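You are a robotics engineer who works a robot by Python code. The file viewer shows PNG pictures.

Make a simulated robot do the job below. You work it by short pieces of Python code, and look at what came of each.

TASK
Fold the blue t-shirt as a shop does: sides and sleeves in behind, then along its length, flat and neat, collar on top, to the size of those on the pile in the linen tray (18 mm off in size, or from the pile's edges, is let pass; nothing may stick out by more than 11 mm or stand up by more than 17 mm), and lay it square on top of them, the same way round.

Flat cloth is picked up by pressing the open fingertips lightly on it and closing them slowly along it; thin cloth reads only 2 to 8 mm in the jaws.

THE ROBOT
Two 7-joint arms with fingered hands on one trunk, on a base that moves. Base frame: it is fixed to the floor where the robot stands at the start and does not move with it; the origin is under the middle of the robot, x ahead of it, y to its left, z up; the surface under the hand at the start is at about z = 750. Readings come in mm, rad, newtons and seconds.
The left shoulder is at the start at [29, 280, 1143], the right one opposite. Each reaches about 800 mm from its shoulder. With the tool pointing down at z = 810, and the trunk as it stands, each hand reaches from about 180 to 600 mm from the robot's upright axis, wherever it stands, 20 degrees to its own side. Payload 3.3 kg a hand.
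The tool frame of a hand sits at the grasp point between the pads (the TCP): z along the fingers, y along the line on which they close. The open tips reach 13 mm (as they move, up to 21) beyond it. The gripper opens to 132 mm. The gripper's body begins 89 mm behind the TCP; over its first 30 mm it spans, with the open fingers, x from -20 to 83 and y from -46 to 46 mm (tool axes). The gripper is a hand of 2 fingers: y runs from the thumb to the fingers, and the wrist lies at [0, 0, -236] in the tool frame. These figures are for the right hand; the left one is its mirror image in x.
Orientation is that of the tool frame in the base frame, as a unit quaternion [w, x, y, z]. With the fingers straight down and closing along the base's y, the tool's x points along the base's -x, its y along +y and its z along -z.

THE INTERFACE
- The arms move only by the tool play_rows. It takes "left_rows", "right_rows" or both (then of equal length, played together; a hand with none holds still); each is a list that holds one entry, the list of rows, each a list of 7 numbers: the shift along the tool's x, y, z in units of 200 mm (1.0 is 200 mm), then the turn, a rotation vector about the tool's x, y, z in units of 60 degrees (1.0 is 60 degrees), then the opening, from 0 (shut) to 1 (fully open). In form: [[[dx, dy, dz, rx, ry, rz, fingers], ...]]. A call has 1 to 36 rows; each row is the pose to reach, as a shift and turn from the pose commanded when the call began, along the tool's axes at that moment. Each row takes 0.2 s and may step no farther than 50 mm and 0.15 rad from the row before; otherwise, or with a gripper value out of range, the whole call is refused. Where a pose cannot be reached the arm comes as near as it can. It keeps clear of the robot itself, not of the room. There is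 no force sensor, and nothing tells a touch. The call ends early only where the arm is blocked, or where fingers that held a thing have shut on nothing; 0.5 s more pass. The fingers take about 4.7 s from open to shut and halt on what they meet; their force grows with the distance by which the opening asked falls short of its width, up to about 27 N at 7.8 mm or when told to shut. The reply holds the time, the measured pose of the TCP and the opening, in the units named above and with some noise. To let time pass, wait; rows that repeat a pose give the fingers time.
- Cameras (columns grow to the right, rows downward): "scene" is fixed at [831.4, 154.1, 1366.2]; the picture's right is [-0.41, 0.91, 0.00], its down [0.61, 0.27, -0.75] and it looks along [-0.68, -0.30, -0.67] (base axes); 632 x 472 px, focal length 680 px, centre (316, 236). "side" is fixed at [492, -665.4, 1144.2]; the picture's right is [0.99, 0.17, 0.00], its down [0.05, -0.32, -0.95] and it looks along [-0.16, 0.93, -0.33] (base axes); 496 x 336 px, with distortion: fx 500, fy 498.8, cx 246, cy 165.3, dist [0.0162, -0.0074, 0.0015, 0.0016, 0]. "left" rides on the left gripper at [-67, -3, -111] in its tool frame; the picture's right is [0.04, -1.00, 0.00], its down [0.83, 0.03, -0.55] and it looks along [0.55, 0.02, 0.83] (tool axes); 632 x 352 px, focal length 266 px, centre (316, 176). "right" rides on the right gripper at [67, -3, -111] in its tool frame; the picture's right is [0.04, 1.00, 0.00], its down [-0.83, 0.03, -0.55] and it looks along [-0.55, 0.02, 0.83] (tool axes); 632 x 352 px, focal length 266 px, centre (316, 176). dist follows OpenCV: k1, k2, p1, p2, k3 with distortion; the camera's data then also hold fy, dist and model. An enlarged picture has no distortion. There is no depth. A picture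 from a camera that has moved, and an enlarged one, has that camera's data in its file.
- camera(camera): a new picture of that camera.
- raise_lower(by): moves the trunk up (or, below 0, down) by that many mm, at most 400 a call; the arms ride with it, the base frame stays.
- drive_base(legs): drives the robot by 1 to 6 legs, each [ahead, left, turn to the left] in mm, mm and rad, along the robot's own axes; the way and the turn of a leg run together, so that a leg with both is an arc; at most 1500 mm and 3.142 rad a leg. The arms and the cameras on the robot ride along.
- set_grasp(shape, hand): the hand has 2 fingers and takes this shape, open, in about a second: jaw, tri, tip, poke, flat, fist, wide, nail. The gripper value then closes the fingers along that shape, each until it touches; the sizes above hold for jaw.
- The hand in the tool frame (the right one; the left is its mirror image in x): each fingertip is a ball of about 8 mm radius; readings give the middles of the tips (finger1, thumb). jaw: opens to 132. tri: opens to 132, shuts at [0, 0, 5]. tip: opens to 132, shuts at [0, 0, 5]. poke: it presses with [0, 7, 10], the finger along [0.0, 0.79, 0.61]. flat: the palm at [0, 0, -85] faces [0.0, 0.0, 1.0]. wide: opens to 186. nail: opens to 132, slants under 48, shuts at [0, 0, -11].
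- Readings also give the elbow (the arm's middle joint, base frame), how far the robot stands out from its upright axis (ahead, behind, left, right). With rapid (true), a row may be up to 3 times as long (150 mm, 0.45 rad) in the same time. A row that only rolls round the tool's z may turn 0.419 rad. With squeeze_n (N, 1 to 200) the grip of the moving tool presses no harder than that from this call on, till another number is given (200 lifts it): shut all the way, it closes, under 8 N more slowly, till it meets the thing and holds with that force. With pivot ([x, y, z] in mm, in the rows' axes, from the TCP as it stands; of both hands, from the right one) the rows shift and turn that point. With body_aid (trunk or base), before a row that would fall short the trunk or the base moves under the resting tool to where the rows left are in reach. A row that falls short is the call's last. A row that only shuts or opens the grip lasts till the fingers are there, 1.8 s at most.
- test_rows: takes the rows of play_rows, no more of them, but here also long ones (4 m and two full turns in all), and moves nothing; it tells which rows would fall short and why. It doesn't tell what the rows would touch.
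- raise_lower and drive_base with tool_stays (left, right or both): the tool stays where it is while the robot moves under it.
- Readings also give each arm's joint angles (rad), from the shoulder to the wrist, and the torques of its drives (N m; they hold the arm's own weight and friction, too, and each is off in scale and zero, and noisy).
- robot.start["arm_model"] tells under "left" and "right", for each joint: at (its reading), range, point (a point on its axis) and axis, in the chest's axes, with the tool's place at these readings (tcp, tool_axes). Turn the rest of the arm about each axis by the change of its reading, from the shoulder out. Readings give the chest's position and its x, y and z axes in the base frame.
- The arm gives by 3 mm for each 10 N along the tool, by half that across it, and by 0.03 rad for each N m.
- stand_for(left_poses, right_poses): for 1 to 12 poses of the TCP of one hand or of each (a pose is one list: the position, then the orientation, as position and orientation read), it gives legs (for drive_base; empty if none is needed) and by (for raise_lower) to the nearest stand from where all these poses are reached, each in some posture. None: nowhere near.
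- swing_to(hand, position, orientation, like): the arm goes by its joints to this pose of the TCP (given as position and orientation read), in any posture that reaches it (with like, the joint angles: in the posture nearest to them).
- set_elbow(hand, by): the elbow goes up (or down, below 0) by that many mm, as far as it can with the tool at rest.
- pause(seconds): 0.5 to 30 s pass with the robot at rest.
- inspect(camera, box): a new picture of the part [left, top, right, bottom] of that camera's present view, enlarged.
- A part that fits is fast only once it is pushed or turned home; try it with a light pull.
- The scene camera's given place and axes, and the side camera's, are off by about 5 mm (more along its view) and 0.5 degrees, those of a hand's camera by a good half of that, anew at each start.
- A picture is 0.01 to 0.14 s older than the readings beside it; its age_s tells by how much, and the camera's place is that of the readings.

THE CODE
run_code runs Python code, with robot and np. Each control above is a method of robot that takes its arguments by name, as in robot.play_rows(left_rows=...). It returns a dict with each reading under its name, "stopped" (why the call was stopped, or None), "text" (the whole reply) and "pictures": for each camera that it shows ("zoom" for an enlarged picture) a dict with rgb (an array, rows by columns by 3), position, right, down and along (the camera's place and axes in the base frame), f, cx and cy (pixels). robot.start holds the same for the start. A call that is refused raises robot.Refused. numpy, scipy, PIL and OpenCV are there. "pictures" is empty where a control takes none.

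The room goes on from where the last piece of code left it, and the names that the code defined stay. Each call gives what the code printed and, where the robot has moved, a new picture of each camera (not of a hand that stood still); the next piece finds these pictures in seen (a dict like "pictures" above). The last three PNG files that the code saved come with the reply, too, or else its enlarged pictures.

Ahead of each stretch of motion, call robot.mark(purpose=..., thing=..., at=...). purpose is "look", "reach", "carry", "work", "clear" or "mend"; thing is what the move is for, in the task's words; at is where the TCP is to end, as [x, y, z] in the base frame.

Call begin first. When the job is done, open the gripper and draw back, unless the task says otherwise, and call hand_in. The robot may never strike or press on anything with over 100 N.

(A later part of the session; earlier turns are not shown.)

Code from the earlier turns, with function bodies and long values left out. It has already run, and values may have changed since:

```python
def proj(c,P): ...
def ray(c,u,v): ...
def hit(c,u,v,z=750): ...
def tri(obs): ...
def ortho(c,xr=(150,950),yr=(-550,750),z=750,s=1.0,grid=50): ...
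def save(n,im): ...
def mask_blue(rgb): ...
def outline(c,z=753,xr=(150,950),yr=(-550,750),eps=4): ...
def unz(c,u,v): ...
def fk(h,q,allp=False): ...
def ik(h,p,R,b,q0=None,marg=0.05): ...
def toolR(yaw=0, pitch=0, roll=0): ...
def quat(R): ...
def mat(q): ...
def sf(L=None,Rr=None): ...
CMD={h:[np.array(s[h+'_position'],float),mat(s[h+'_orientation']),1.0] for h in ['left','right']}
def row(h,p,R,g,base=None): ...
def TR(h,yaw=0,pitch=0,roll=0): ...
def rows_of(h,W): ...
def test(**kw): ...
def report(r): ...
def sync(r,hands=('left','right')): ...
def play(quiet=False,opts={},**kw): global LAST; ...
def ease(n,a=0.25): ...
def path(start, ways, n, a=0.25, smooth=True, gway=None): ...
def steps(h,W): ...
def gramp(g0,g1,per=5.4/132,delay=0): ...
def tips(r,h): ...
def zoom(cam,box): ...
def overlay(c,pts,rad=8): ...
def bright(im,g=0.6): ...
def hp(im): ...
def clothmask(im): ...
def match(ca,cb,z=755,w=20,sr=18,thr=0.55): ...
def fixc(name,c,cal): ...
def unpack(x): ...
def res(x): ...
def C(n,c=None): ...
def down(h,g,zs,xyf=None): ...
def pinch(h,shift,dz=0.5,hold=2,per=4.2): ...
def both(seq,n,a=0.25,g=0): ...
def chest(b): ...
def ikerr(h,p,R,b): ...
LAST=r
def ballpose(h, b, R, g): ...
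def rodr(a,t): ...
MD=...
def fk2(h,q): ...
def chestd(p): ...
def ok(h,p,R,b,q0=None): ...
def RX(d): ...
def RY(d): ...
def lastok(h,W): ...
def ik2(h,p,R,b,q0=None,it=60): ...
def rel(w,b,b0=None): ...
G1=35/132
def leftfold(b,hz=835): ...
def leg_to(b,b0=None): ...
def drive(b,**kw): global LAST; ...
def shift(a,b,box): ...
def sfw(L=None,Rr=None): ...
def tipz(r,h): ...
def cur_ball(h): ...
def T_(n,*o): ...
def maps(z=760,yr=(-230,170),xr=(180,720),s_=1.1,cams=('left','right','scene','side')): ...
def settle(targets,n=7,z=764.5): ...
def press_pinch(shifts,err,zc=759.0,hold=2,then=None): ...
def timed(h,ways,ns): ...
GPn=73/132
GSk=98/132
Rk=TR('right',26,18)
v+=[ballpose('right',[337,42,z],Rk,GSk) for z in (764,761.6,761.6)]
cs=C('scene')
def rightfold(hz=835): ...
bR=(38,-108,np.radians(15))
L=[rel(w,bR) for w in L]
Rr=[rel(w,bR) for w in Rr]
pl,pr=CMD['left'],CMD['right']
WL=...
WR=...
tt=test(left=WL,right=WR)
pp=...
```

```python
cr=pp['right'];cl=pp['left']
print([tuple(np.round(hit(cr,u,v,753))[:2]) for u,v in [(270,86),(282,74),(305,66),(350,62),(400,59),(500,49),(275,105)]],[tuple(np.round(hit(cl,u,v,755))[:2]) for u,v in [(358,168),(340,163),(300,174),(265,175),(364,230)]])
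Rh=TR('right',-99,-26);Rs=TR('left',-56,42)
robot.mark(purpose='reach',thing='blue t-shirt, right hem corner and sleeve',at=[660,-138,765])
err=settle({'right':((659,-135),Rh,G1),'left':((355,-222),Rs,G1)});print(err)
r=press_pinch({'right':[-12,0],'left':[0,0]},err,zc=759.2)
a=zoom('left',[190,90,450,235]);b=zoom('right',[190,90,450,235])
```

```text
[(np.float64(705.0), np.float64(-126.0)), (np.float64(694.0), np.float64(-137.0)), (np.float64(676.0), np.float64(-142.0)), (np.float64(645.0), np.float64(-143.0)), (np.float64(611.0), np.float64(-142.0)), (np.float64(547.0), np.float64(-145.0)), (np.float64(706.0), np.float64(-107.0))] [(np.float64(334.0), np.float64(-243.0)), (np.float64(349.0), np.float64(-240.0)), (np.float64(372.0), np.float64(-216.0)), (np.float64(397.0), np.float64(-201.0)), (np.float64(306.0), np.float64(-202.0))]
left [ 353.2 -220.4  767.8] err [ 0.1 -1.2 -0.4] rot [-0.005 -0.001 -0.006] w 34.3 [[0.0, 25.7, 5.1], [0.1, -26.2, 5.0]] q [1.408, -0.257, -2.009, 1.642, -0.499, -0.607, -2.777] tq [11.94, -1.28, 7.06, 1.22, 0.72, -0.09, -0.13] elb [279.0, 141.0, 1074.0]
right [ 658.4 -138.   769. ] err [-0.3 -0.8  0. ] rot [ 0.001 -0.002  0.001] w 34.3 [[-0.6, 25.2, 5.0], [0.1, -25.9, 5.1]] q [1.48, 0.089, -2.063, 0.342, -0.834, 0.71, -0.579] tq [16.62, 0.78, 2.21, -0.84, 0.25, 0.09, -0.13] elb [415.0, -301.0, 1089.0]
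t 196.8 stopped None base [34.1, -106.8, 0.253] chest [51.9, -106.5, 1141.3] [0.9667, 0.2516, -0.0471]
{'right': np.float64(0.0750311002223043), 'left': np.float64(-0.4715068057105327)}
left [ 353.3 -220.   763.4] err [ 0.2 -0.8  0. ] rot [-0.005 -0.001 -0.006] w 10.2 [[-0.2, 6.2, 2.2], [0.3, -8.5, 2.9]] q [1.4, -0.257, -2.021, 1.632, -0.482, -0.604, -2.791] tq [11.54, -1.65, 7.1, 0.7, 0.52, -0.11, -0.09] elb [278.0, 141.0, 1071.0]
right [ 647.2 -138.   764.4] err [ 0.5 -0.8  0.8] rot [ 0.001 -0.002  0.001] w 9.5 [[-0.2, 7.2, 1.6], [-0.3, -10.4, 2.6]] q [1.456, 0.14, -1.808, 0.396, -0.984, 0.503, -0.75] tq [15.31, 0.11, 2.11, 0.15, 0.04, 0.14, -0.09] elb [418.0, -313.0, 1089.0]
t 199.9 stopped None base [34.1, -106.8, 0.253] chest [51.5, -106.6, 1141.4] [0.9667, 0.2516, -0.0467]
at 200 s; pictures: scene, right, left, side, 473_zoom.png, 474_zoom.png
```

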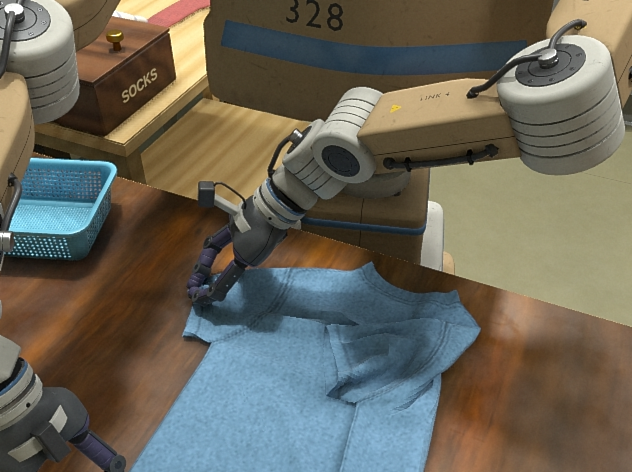

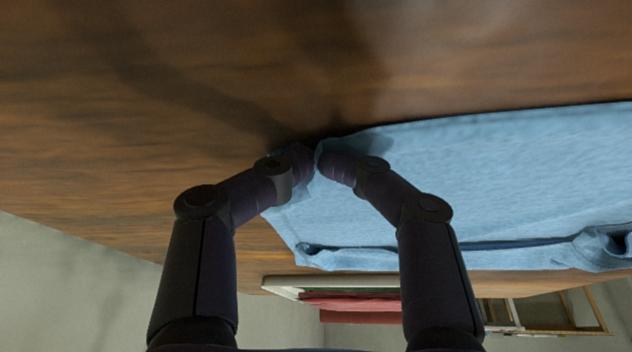

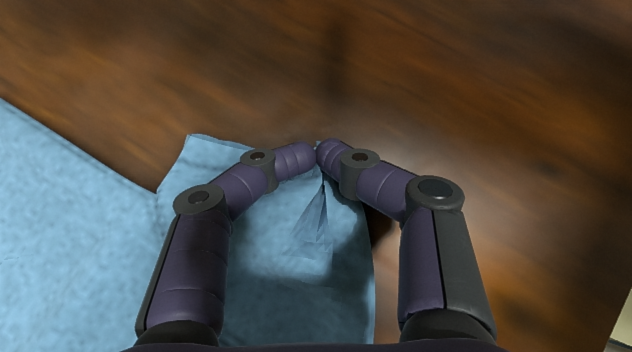

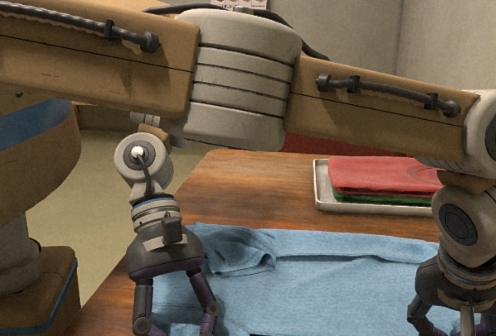

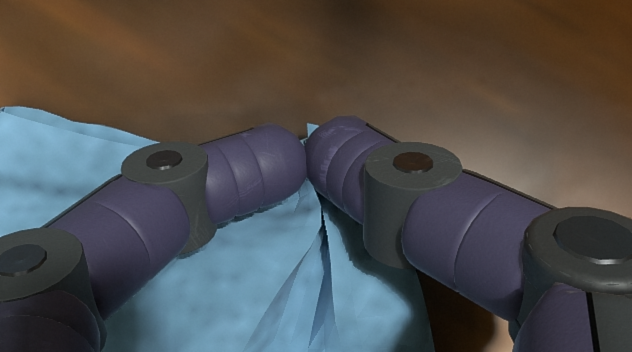

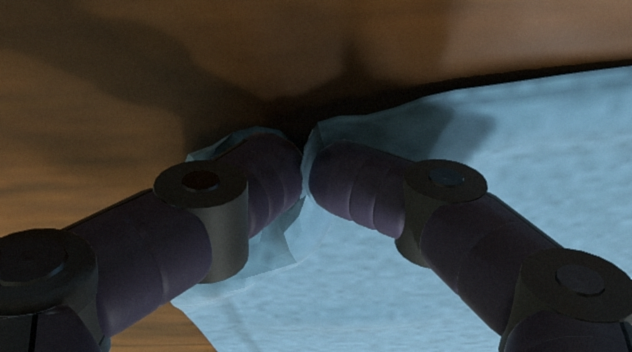

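```python
Rr=[ballpose('right',[655,-122,788],TR('right',-97,-26),0),ballpose('right',[662,-92,802],RX(20)@RY(-12)@TR('right',-90,0),0)]
L=[ballpose('left',[356,-196,833],TR('left',-55,42),0),ballpose('left',[359,-148,876],TR('left',-54,42),0),ballpose('left',[361,-94,891],TR('left',-52,42),0)]
W={'right':timed('right',Rr,[6,7]),'left':timed('left',L,[5,4,4])}
tt=test(**W);print(tt)
robot.mark(purpose='work',thing='blue t-shirt, fold the right side in',at=[662,-94,806])
if 'every row' in tt:
    r=play(**W);pp=maps(z=756,yr=(-230,170),cams=('scene','left'))
```

```text
every row is in reach
left fingertips at the last pose, as now bent (base frame): [[365.0, -90.0, 893.0], [353.0, -99.0, 892.0]]
right fingertips at the last pose, as now bent (base frame): [[654.0, -93.0, 803.0], [671.0, -94.0, 806.0]]
left [358.9 -91.4 894.6] err [-0.  -0.  -0.1] rot [-0.003 -0.002 -0.006] w 10.2 [[-0.2, 6.2, 2.2], [0.3, -8.5, 2.9]] q [1.735, 0.175, -1.754, 2.192, -0.826, -0.524, -2.452] tq [12.34, 0.76, 7.41, 0.36, 0.6, -0.24, -0.13] elb [270.0, 265.0, 1172.0]
right [661.7 -94.9 806.1] err [ 0.7 -1.2 -0.5] rot [-0.003  0.    -0.005] w 8.2 [[-0.2, 7.2, 1.6], [-0.3, -10.4, 2.6]] q [1.545, 0.098, -1.723, 0.579, -1.026, 0.187, -0.724] tq [17.69, -0.05, 3.11, 0.03, 0.56, 0.02, -0.15] elb [419.0, -300.0, 1117.0]
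t 205.0 stopped None base [34.1, -106.8, 0.253] chest [51.8, -105.6, 1141.3] [0.9667, 0.2516, -0.0472]
at 205 s; pictures: scene, right, left, side, a.png
```

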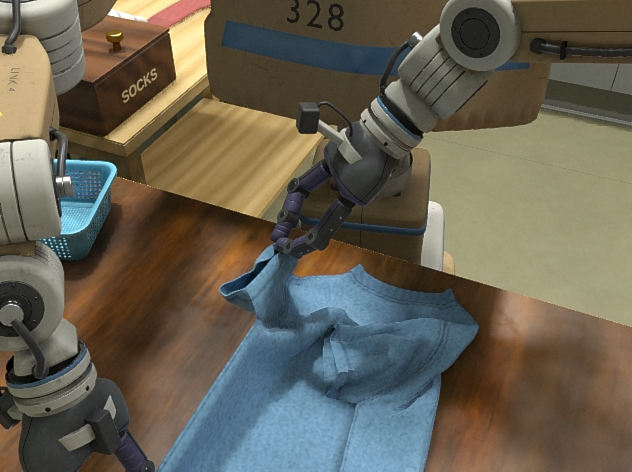

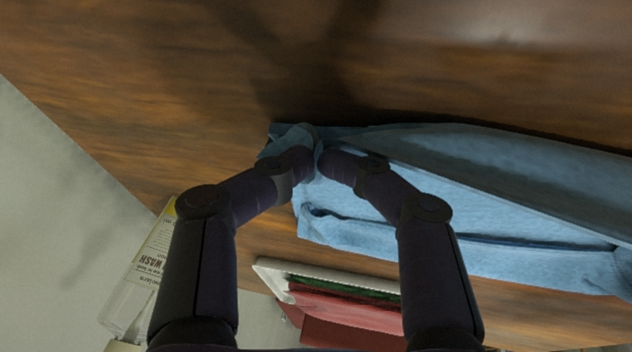

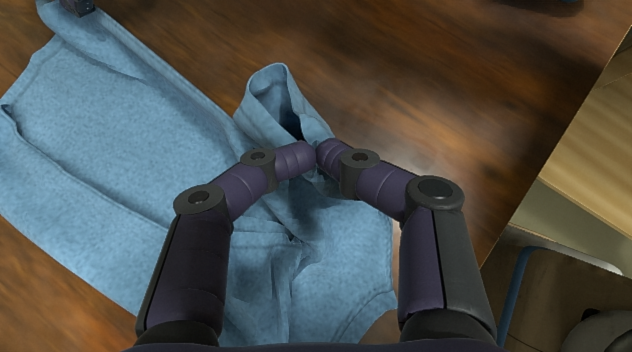

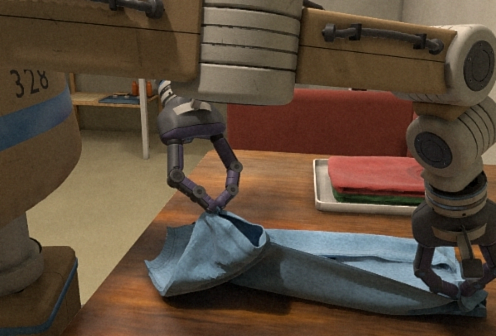

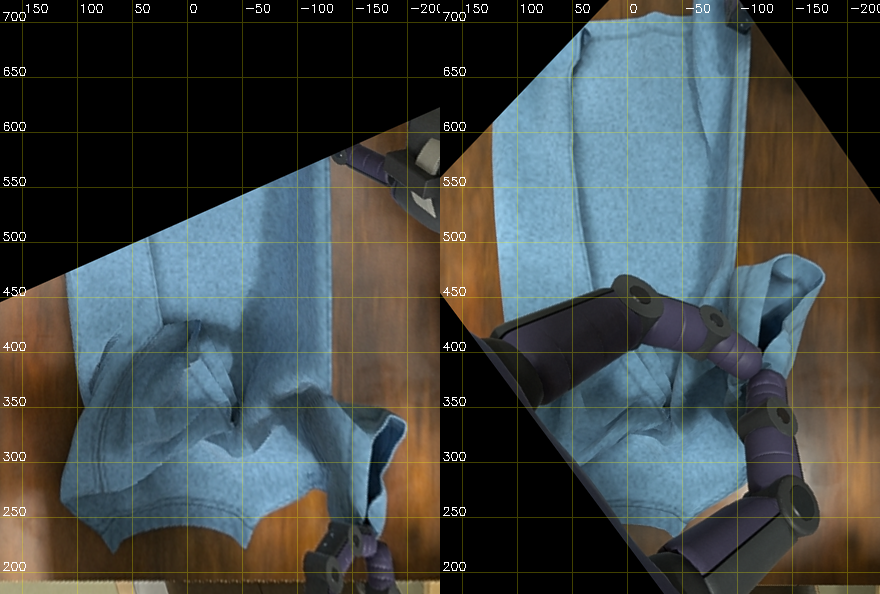

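```python
Rr=[ballpose('right',[664,-78,798],RX(17)@RY(-16)@TR('right',-90,0),0),ballpose('right',[665,-66,788],RX(12)@RY(-22)@TR('right',-90,0),0)]
L=[ballpose('left',[360,-48,879],RX(-6)@TR('left',-48,40),0),ballpose('left',[358,-10,845],RX(-13)@TR('left',-44,37),0),ballpose('left',[356,8,806],RX(-20)@TR('left',-40,35),0)]
W={'right':timed('right',Rr,[6,6]),'left':timed('left',L,[4,4,4])}
tt=test(**W);print(tt)
robot.mark(purpose='work',thing='blue t-shirt, fold the right side in',at=[665,-68,792])
if 'every row' in tt:
    r=play(**W);pp=maps(z=758,yr=(-200,200))
```

```text
every row is in reach
left fingertips at the last pose, as now bent (base frame): [[359.0, 13.0, 806.0], [350.0, 2.0, 810.0]]
right fingertips at the last pose, as now bent (base frame): [[657.0, -67.0, 788.0], [673.0, -68.0, 793.0]]
left [354.3  10.1 808.7] err [ 0.5 -1.  -0.5] rot [-0.002 -0.    -0.003] w 8.5 [[0.1, 5.3, 1.4], [0.1, -7.3, 3.2]] q [1.485, 0.66, -2.131, 2.185, -0.106, -0.445, -3.012] tq [12.22, 0.64, 6.31, 2.43, 0.81, 0.27, -0.09] elb [188.0, 385.0, 1095.0]
right [662.7 -67.5 792.3] err [-0.4 -0.5 -0.2] rot [ 0.002 -0.002 -0.002] w 8.2 [[-0.2, 7.2, 1.6], [-0.3, -10.4, 2.6]] q [1.52, 0.0, -1.756, 0.674, -0.988, -0.119, -0.588] tq [17.35, -0.24, 3.62, -0.05, 0.39, -0.22, -0.18] elb [410.0, -273.0, 1109.0]
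t 209.1 stopped None base [34.1, -106.8, 0.253] chest [51.3, -104.5, 1141.4] [0.9667, 0.2515, -0.047]
at 209 s; pictures: scene, right, left, side, a.png, b.png
```

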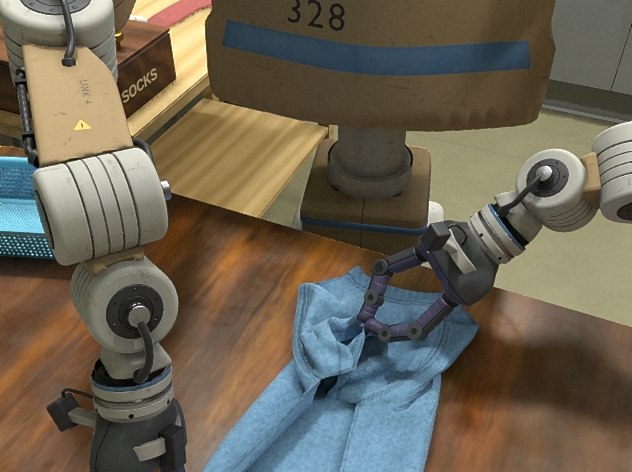

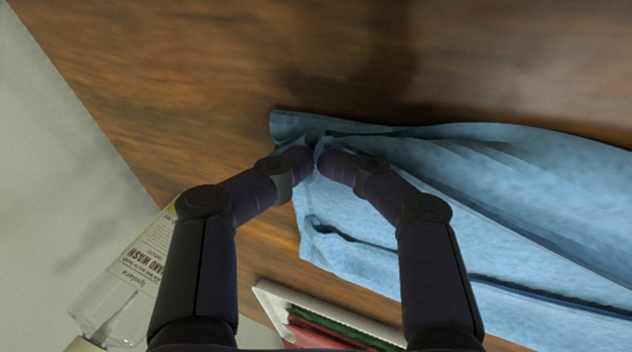

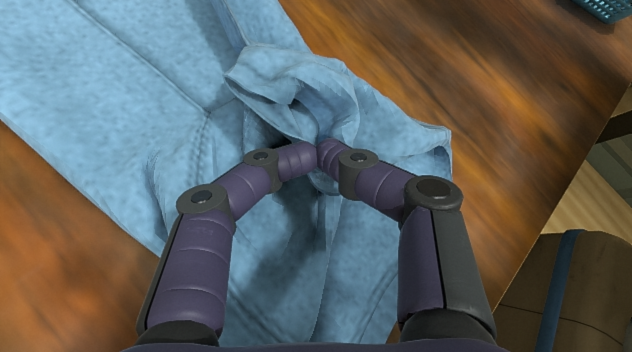

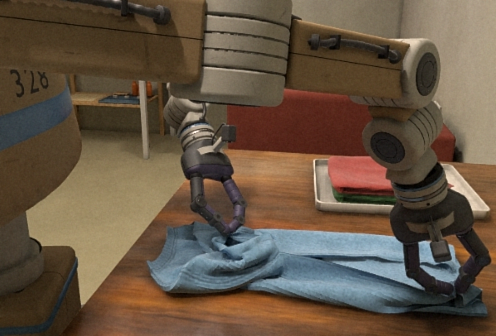

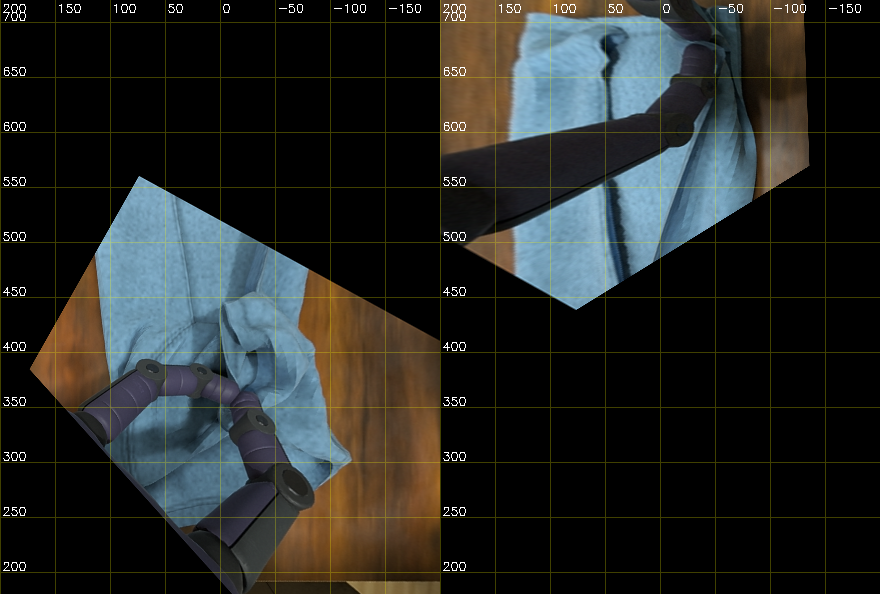

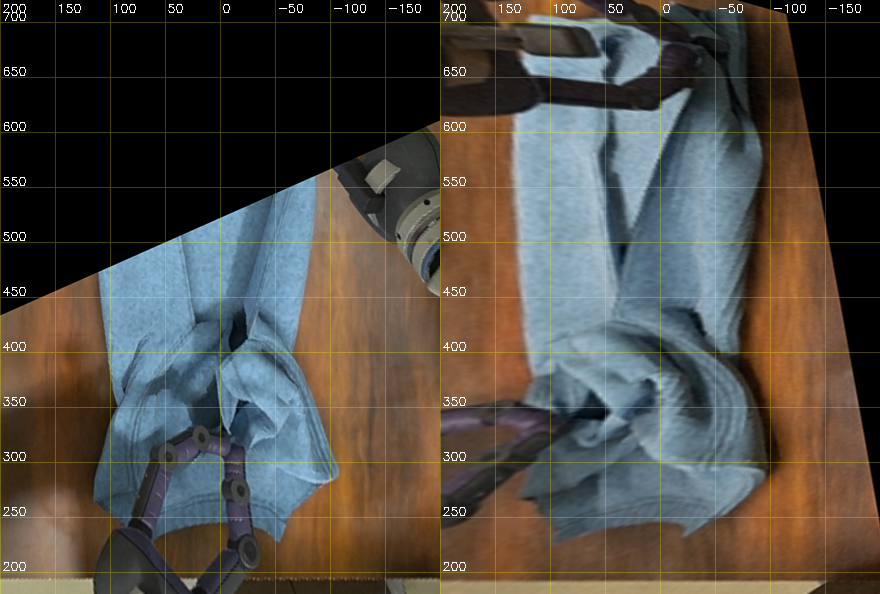

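```python
v1=timed('left',[ballpose('left',[358,-30,848],RX(-12)@TR('left',-44,37),0),ballpose('left',[360,-92,868],RX(-4)@TR('left',-48,40),0)],[4,5]);keep=CMD['left'];CMD['left']=list(v1[-1])
v2=timed('left',[ballpose('left',[354,-52,846],RX(-12)@TR('left',-44,37),0),ballpose('left',[347,-22,800],RX(-21)@TR('left',-38,35),0)],[5,5]);CMD['left']=keep
w1=timed('right',[ballpose('right',[667,-86,796],RX(15)@RY(-19)@TR('right',-90,0),0)],[9]);keep=CMD['right'];CMD['right']=list(w1[-1])
w2=timed('right',[ballpose('right',[668,-69,785],RX(9)@RY(-24)@TR('right',-90,0),0)],[10]);CMD['right']=keep
W={'left':v1+v2,'right':w1+w2}
tt=test(**W);print(tt)
robot.mark(purpose='work',thing='blue t-shirt, fold the right side in',at=[347,-20,804])
if 'every row' in tt:
    r=play(**W);pp=maps(z=758,yr=(-200,200))
```

```text
every row is in reach
left fingertips at the last pose, as now bent (base frame): [[348.0, -18.0, 801.0], [341.0, -28.0, 803.0]]
right fingertips at the last pose, as now bent (base frame): [[660.0, -70.0, 785.0], [676.0, -71.0, 791.0]]
left [344.7 -19.8 802.5] err [-0.  -0.9 -0.7] rot [ 0.001 -0.003 -0.002] w 8.2 [[-0.5, 3.7, 0.4], [0.1, -7.3, 3.2]] q [1.428, 0.565, -2.126, 2.199, -0.068, -0.578, -2.981] tq [11.56, 0.34, 5.95, 2.76, 0.82, 0.26, -0.12] elb [205.0, 364.0, 1079.0]
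right [666.3 -70.7 789.5] err [ 0.3 -1.  -0. ] rot [0.003 0.    0.001] w 8.2 [[-0.2, 7.2, 1.6], [-0.3, -10.4, 2.6]] q [1.518, -0.04, -1.785, 0.63, -0.997, -0.147, -0.595] tq [17.04, 0.76, 3.35, 0.21, 0.46, -0.45, -0.1] elb [405.0, -262.0, 1108.0]
t 214.2 stopped None base [34.1, -106.8, 0.253] chest [51.3, -104.6, 1141.2] [0.9667, 0.2516, -0.047]
at 214 s; pictures: scene, right, left, side, a.png, b.png
```

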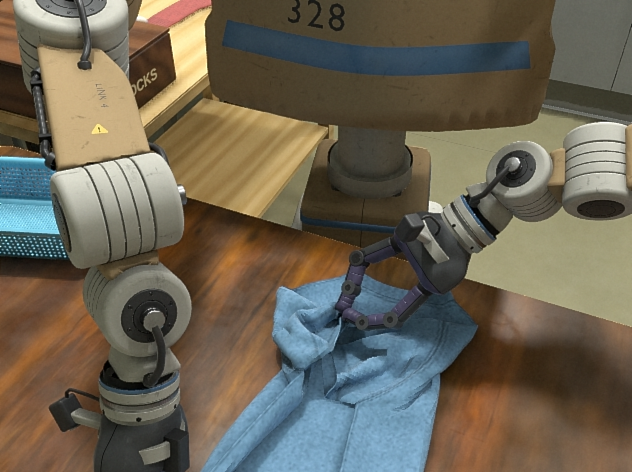

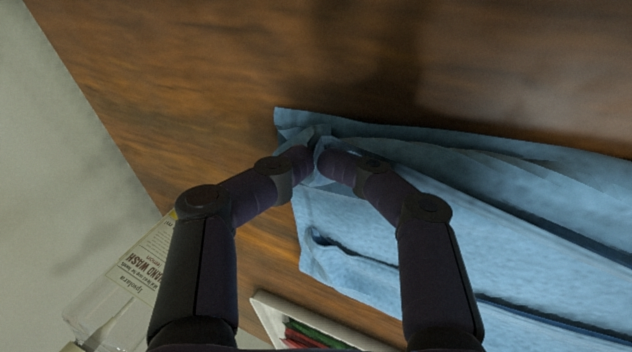

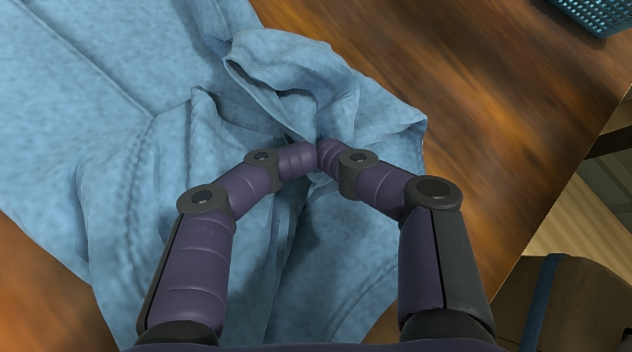

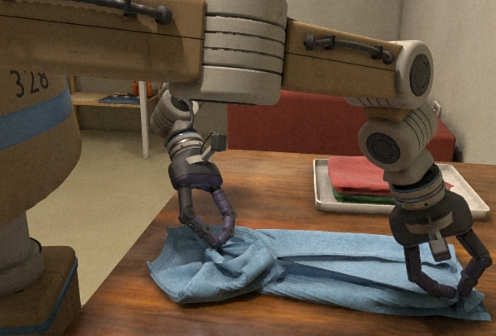

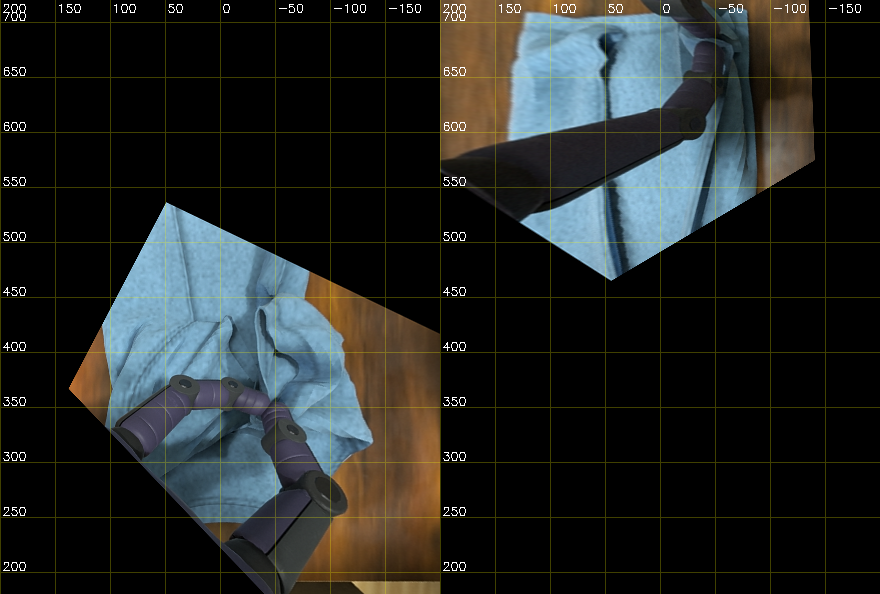

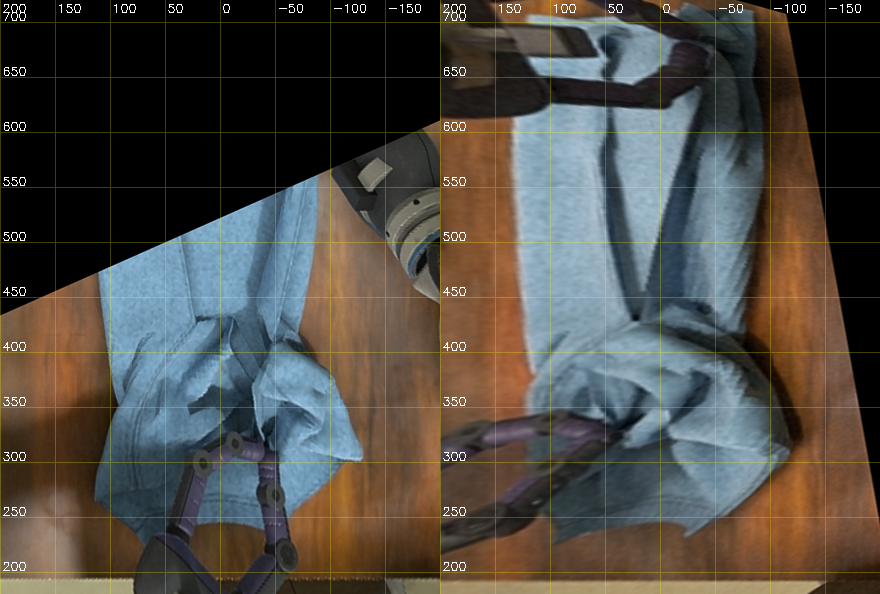

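```python
v=timed('left',[ballpose('left',[354,12,800],RX(-21)@TR('left',-38,35),0)],[7])
p,R,_=CMD['right'];w=[(p+[0,f*4,-2*f],R,0) for f in ease(7,0.3)];p=w[-1][0]
w+=[(p+[0,1.5*i,0],R,i*5.4/132) for i in range(1,5)]
w+=path(w[-1],[(w[-1][0]+[-3,0,25],R,20/132),ballpose('right',[655,-60,835],TR('right',-35,15),20/132)],11,a=0.3,gway=lambda i:w[10][2])
v+=[v[-1]]*(len(w)-len(v))
tt=test(left=v,right=w);print(tt,steps('right',w))
robot.mark(purpose='clear',thing='blue t-shirt, right hem corner',at=[655,-60,840])
if 'every row' in tt:
    r=play(left=v,right=w);pp=maps(z=758,yr=(-200,200))
```

```text
right hand would fall short: row 19, 20, 21, 22 (row 19: joint 7 at its end (1 is at the shoulder); short by 2.0 mm and 0.105 rad; no clear posture reaches the last pose from here; it does with the base 100.0 mm ahead and 0.0 to the left; it does with the tool turned by [0.419, -0.297, 0.14] rad about the base axes; with body_aid the robot looks for a place from which the rows are in reach)
left fingertips at the last pose, as now bent (base frame): [[355.0, 16.0, 801.0], [348.0, 6.0, 803.0]]
right fingertips at the last pose, as now bent (base frame): [[650.0, -66.0, 838.0], [660.0, -52.0, 837.0]] [17.006  0.152]
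at 215 s; pictures: scene, side
```

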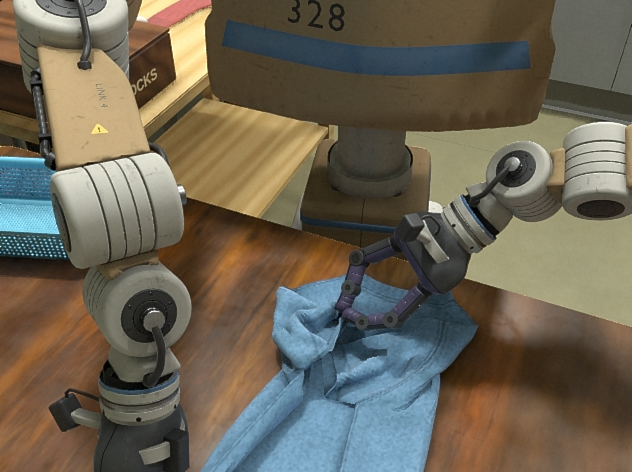

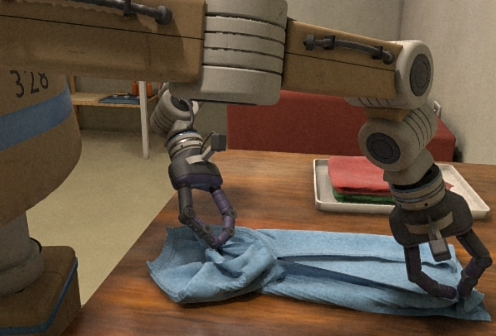

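```python
import inspect as _i, time
report(LAST)
pp=maps(z=762,xr=(180,760),yr=(-230,200),s_=1.2)
z1=zoom('scene',(60,80,420,350))
save('c.png',z1['rgb'])
```

```text
left [344.7 -19.8 802.5] err [-0.  -0.9 -0.7] rot [ 0.001 -0.003 -0.002] w 8.2 [[-0.5, 3.7, 0.4], [0.1, -7.3, 3.2]] q [1.428, 0.565, -2.126, 2.199, -0.068, -0.578, -2.981] tq [11.56, 0.34, 5.95, 2.76, 0.82, 0.26, -0.12] elb [205.0, 364.0, 1079.0]
right [666.3 -70.7 789.5] err [ 0.3 -1.  -0. ] rot [0.003 0.    0.001] w 8.2 [[-0.2, 7.2, 1.6], [-0.3, -10.4, 2.6]] q [1.518, -0.04, -1.785, 0.63, -0.997, -0.147, -0.595] tq [17.04, 0.76, 3.35, 0.21, 0.46, -0.45, -0.1] elb [405.0, -262.0, 1108.0]
t 214.2 stopped None base [34.1, -106.8, 0.253] chest [51.3, -104.6, 1141.2] [0.9667, 0.2516, -0.047]
at 215 s; pictures: a.png, b.png, c.png
```

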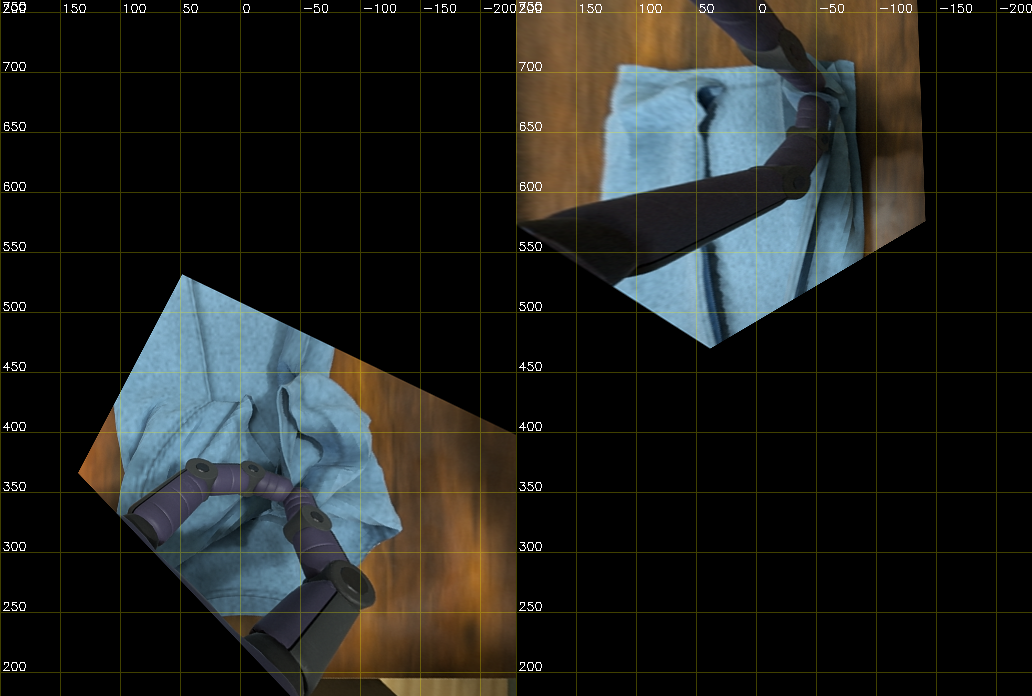

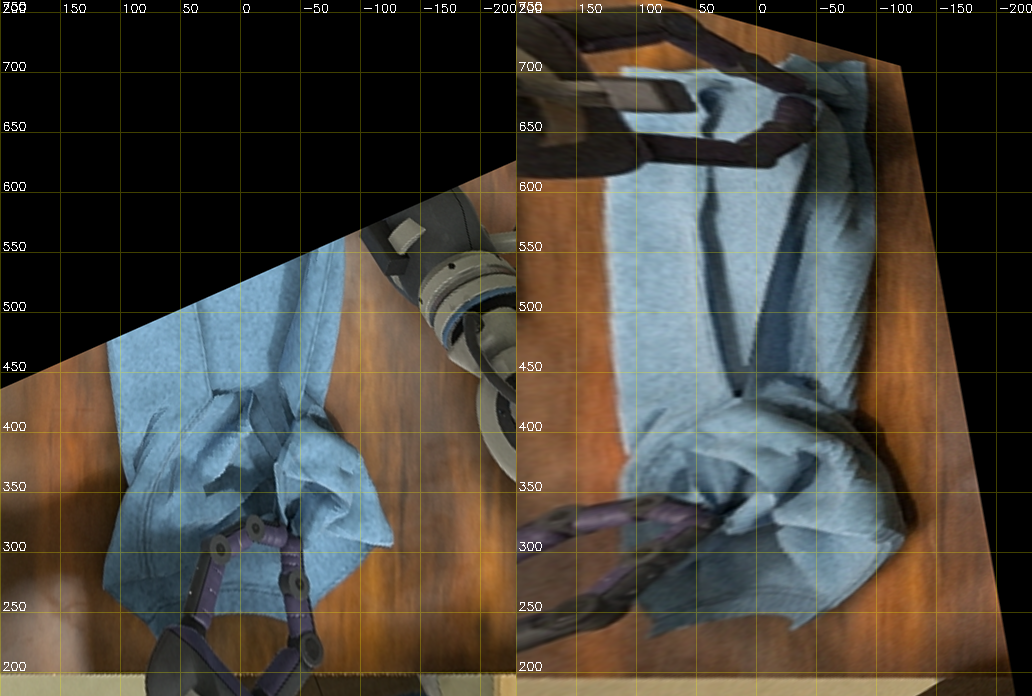

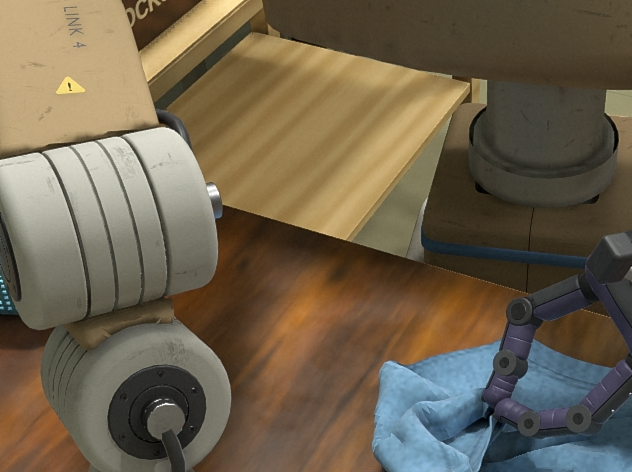

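```python
save('a.png',pp['scene']['rgb'])
z1=zoom('side',(100,100,400,300));save('b.png',bright(z1['rgb'],0.8))
save('c.png',np.vstack([pp['left']['rgb'],pp['right']['rgb']]))
```

```text
at 215 s; pictures: a.png, b.png, c.png
```

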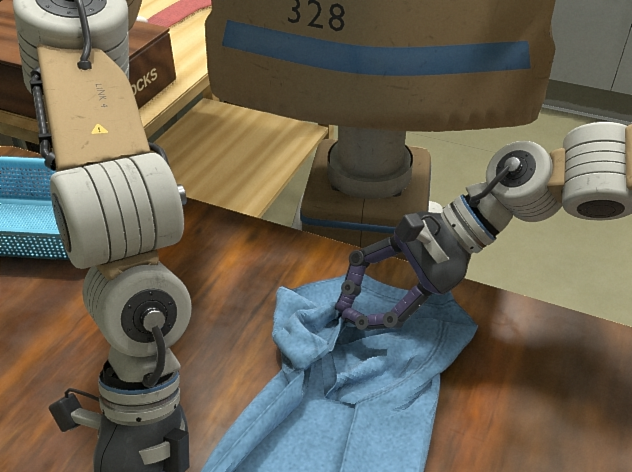

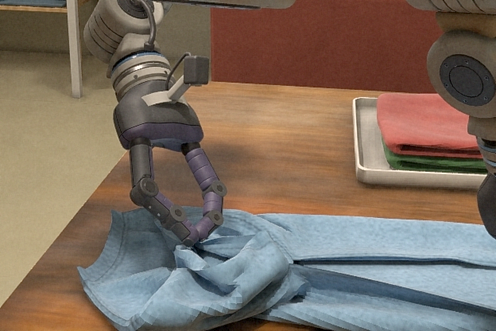

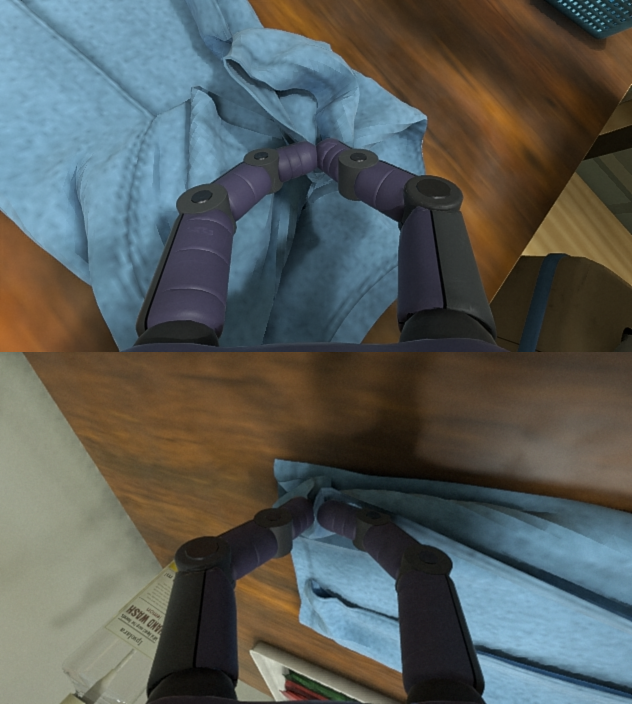

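```python
P0=robot.start['pictures']
ims=[ortho(C(n,P0[n]),xr=(180,760),yr=(-400,400),z=753,s=0.8) for n in ('scene','side')]
save('a.png',np.hstack(ims))
save('b.png',P0['scene']['rgb'])
```

```text
at 215 s; pictures: a.png, b.png
```

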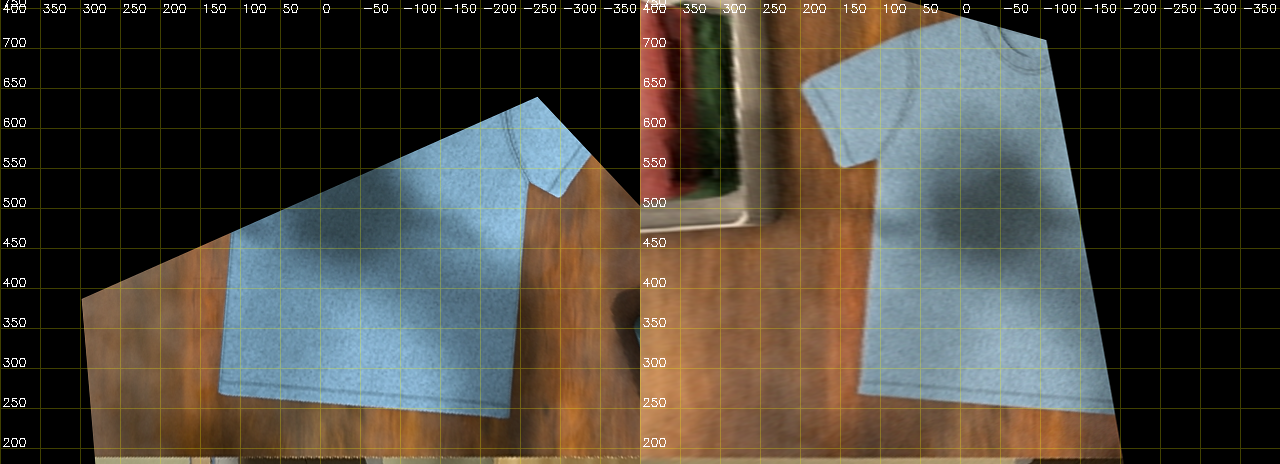

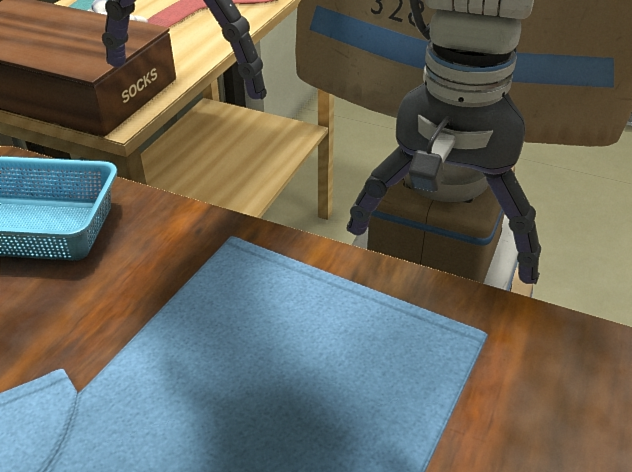

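```python
z1=zoom('right',(240,70,440,270));z2=zoom('side',(330,180,496,336))
save('a.png',bright(z1['rgb'],0.7));save('b.png',bright(z2['rgb'],0.8))
z3=zoom('side',(110,220,270,336));save('c.png',bright(z3['rgb'],0.8))
```

```text
at 215 s; pictures: a.png, b.png, c.png
```

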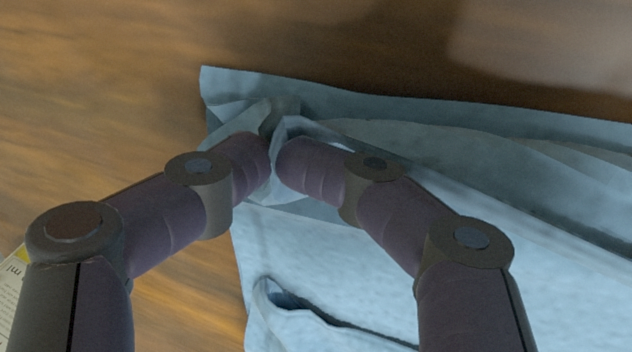

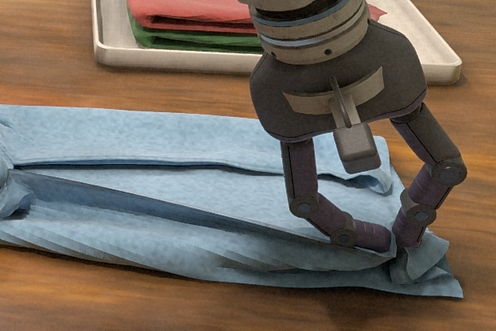

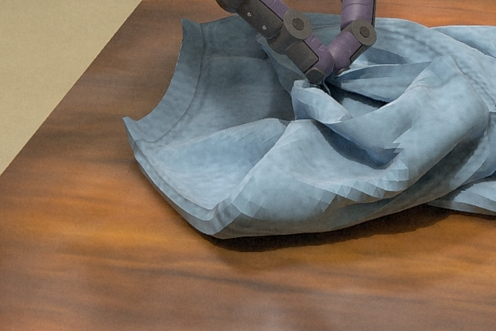

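```python
print(MD['left']['rg'],MD['right']['rg'])
RL=CMD['left'][1];RR=CMD['right'][1]
n=12
WL=path(CMD['left'],[ballpose('left',[348,14,800],RX(-21)@TR('left',-35,35),0)],6);WL+=[WL[-1]]*(n-6)
R2=RX(14)@RY(-22)@TR('right',-90,0)
WR=timed('right',[ballpose('right',[668,-60,784],RX(11)@RY(-24)@TR('right',-90,0),0),ballpose('right',[668,-52,784],RX(12)@RY(-24)@TR('right',-90,0),0),ballpose('right',[655,-62,828],R2,0)],[4,4,4])
gr=gramp(0,30/132,delay=3)
WR=[(w[0],w[1],gr(i)) for i,w in enumerate(WR)]
t=test(left=WL,right=WR);print(t,steps('left',WL),steps('right',WR))
if 'every row' in t:
    robot.mark(purpose='work',thing='blue t-shirt, right side and sleeve',at=[655,-62,832])
    r=play(left=WL,right=WR)
    pp=maps(z=762,xr=(180,760),yr=(-230,200),s_=1.2)
    z2=zoom('side',(110,180,496,336));save('c.png',bright(z2['rgb'],0.8))
```

```text
[[-1.15192  2.96706]
 [-0.40143  2.56563]
 [-2.56563  2.56563]
 [ 0.03491  2.51327]
 [-1.46608  1.46608]
 [-2.00713  2.00713]
 [-3.00197  3.00197]] [[-1.15192  2.96706]
 [-0.40143  2.56563]
 [-2.56563  2.56563]
 [ 0.03491  2.51327]
 [-1.46608  1.46608]
 [-2.00713  2.00713]
 [-3.00197  3.00197]]
every row is in reach
left fingertips at the last pose, as now bent (base frame): [[349.0, 18.0, 801.0], [343.0, 8.0, 804.0]]
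right fingertips at the last pose, as now bent (base frame): [[647.0, -63.0, 828.0], [663.0, -64.0, 833.0]] [7.978 0.012] [1.7492e+01 1.5000e-02]
left [345.9  15.8 803. ] err [ 0.2 -1.2 -0.2] rot [-0.002 -0.    -0.004] w 8.2 [[-0.5, 3.7, 0.4], [0.1, -7.3, 3.2]] q [1.445, 0.684, -2.14, 2.225, -0.07, -0.524, -2.991] tq [11.69, 0.33, 5.94, 2.29, 0.92, 0.16, -0.15] elb [181.0, 389.0, 1086.0]
right [652.5 -64.  832.5] err [-0.6 -0.9  0. ] rot [-0.002 -0.006 -0.001] w 29.6 [[-0.3, 23.0, 5.9], [0.0, -22.4, 4.8]] q [1.588, 0.089, -1.674, 0.881, -1.073, -0.18, -0.499] tq [16.64, -0.16, 4.11, 0.32, 0.41, -0.12, -0.17] elb [419.0, -297.0, 1131.0]
t 217.6 stopped None base [34.1, -106.8, 0.253] chest [51.3, -104.6, 1141.2] [0.9667, 0.2515, -0.047]
at 218 s; pictures: scene, right, left, side, a.png, b.png, c.png
```

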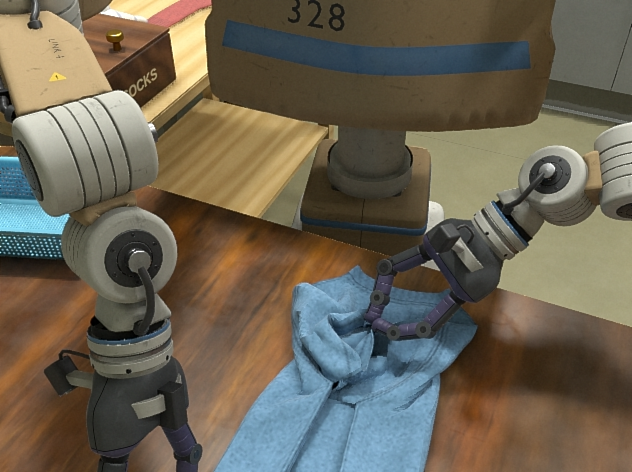

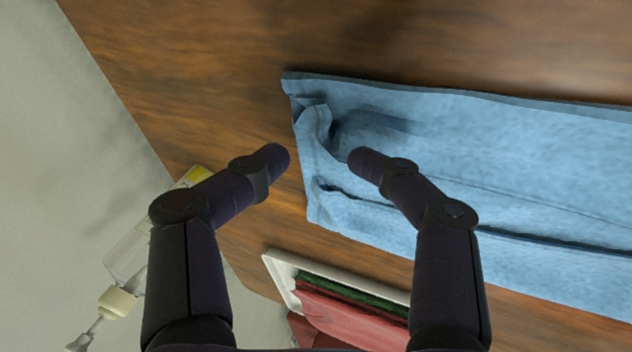

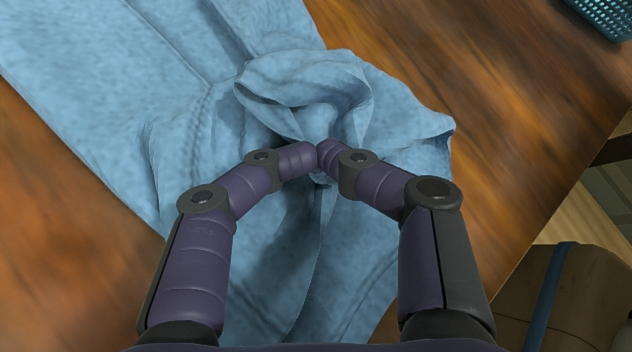

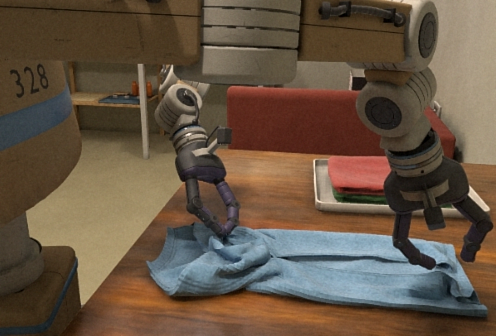

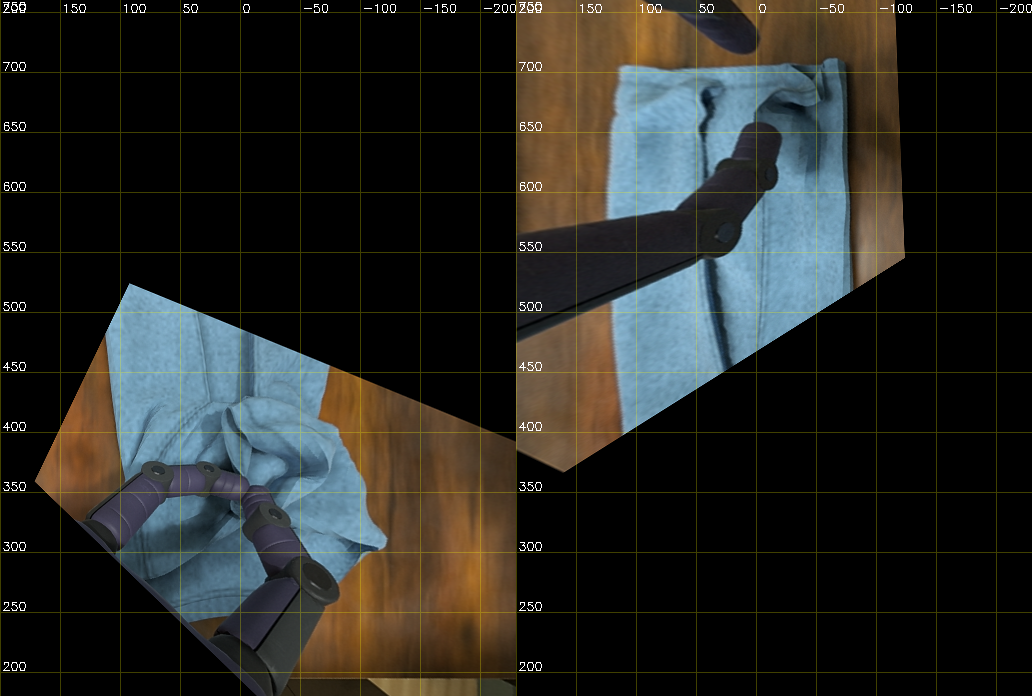

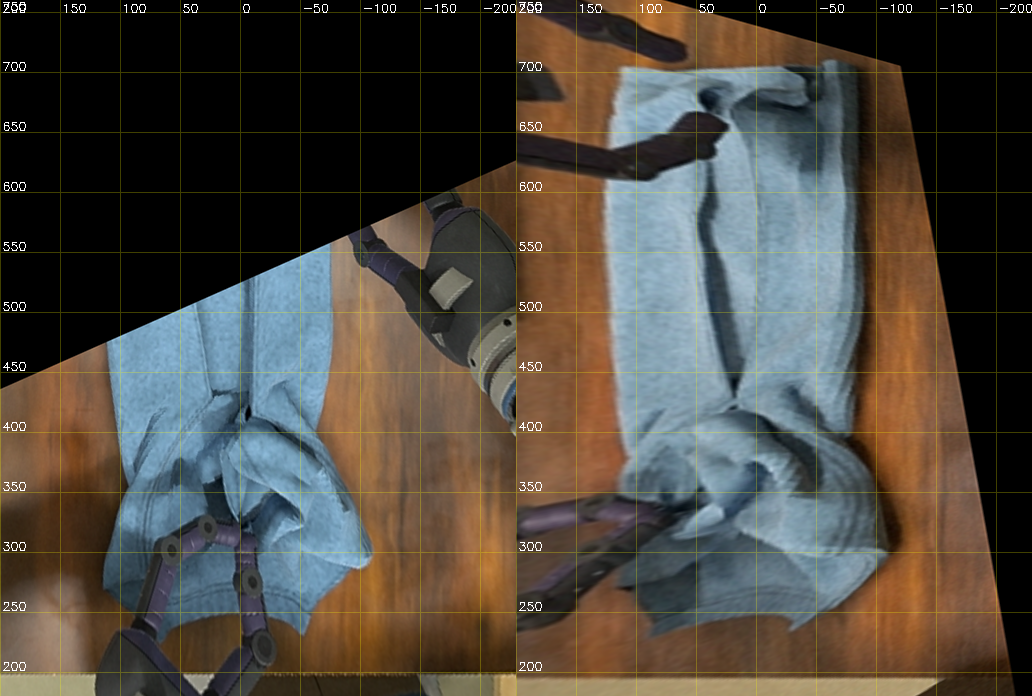

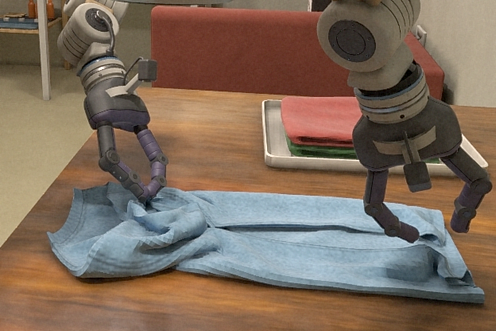

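```python
zs={'scene':zoom('scene',(270,255,410,395)),'side':zoom('side',(135,215,285,316)),'left':zoom('left',(290,40,490,200))}
for k,n in zip('abc',zs): save(k+'.png',bright(zs[n]['rgb'],0.85)); print(n,zs[n]['rgb'].shape)
```

```text
scene (472, 632, 3)
side (331, 496, 3)
left (352, 632, 3)
at 218 s; pictures: a.png, b.png, c.png
```

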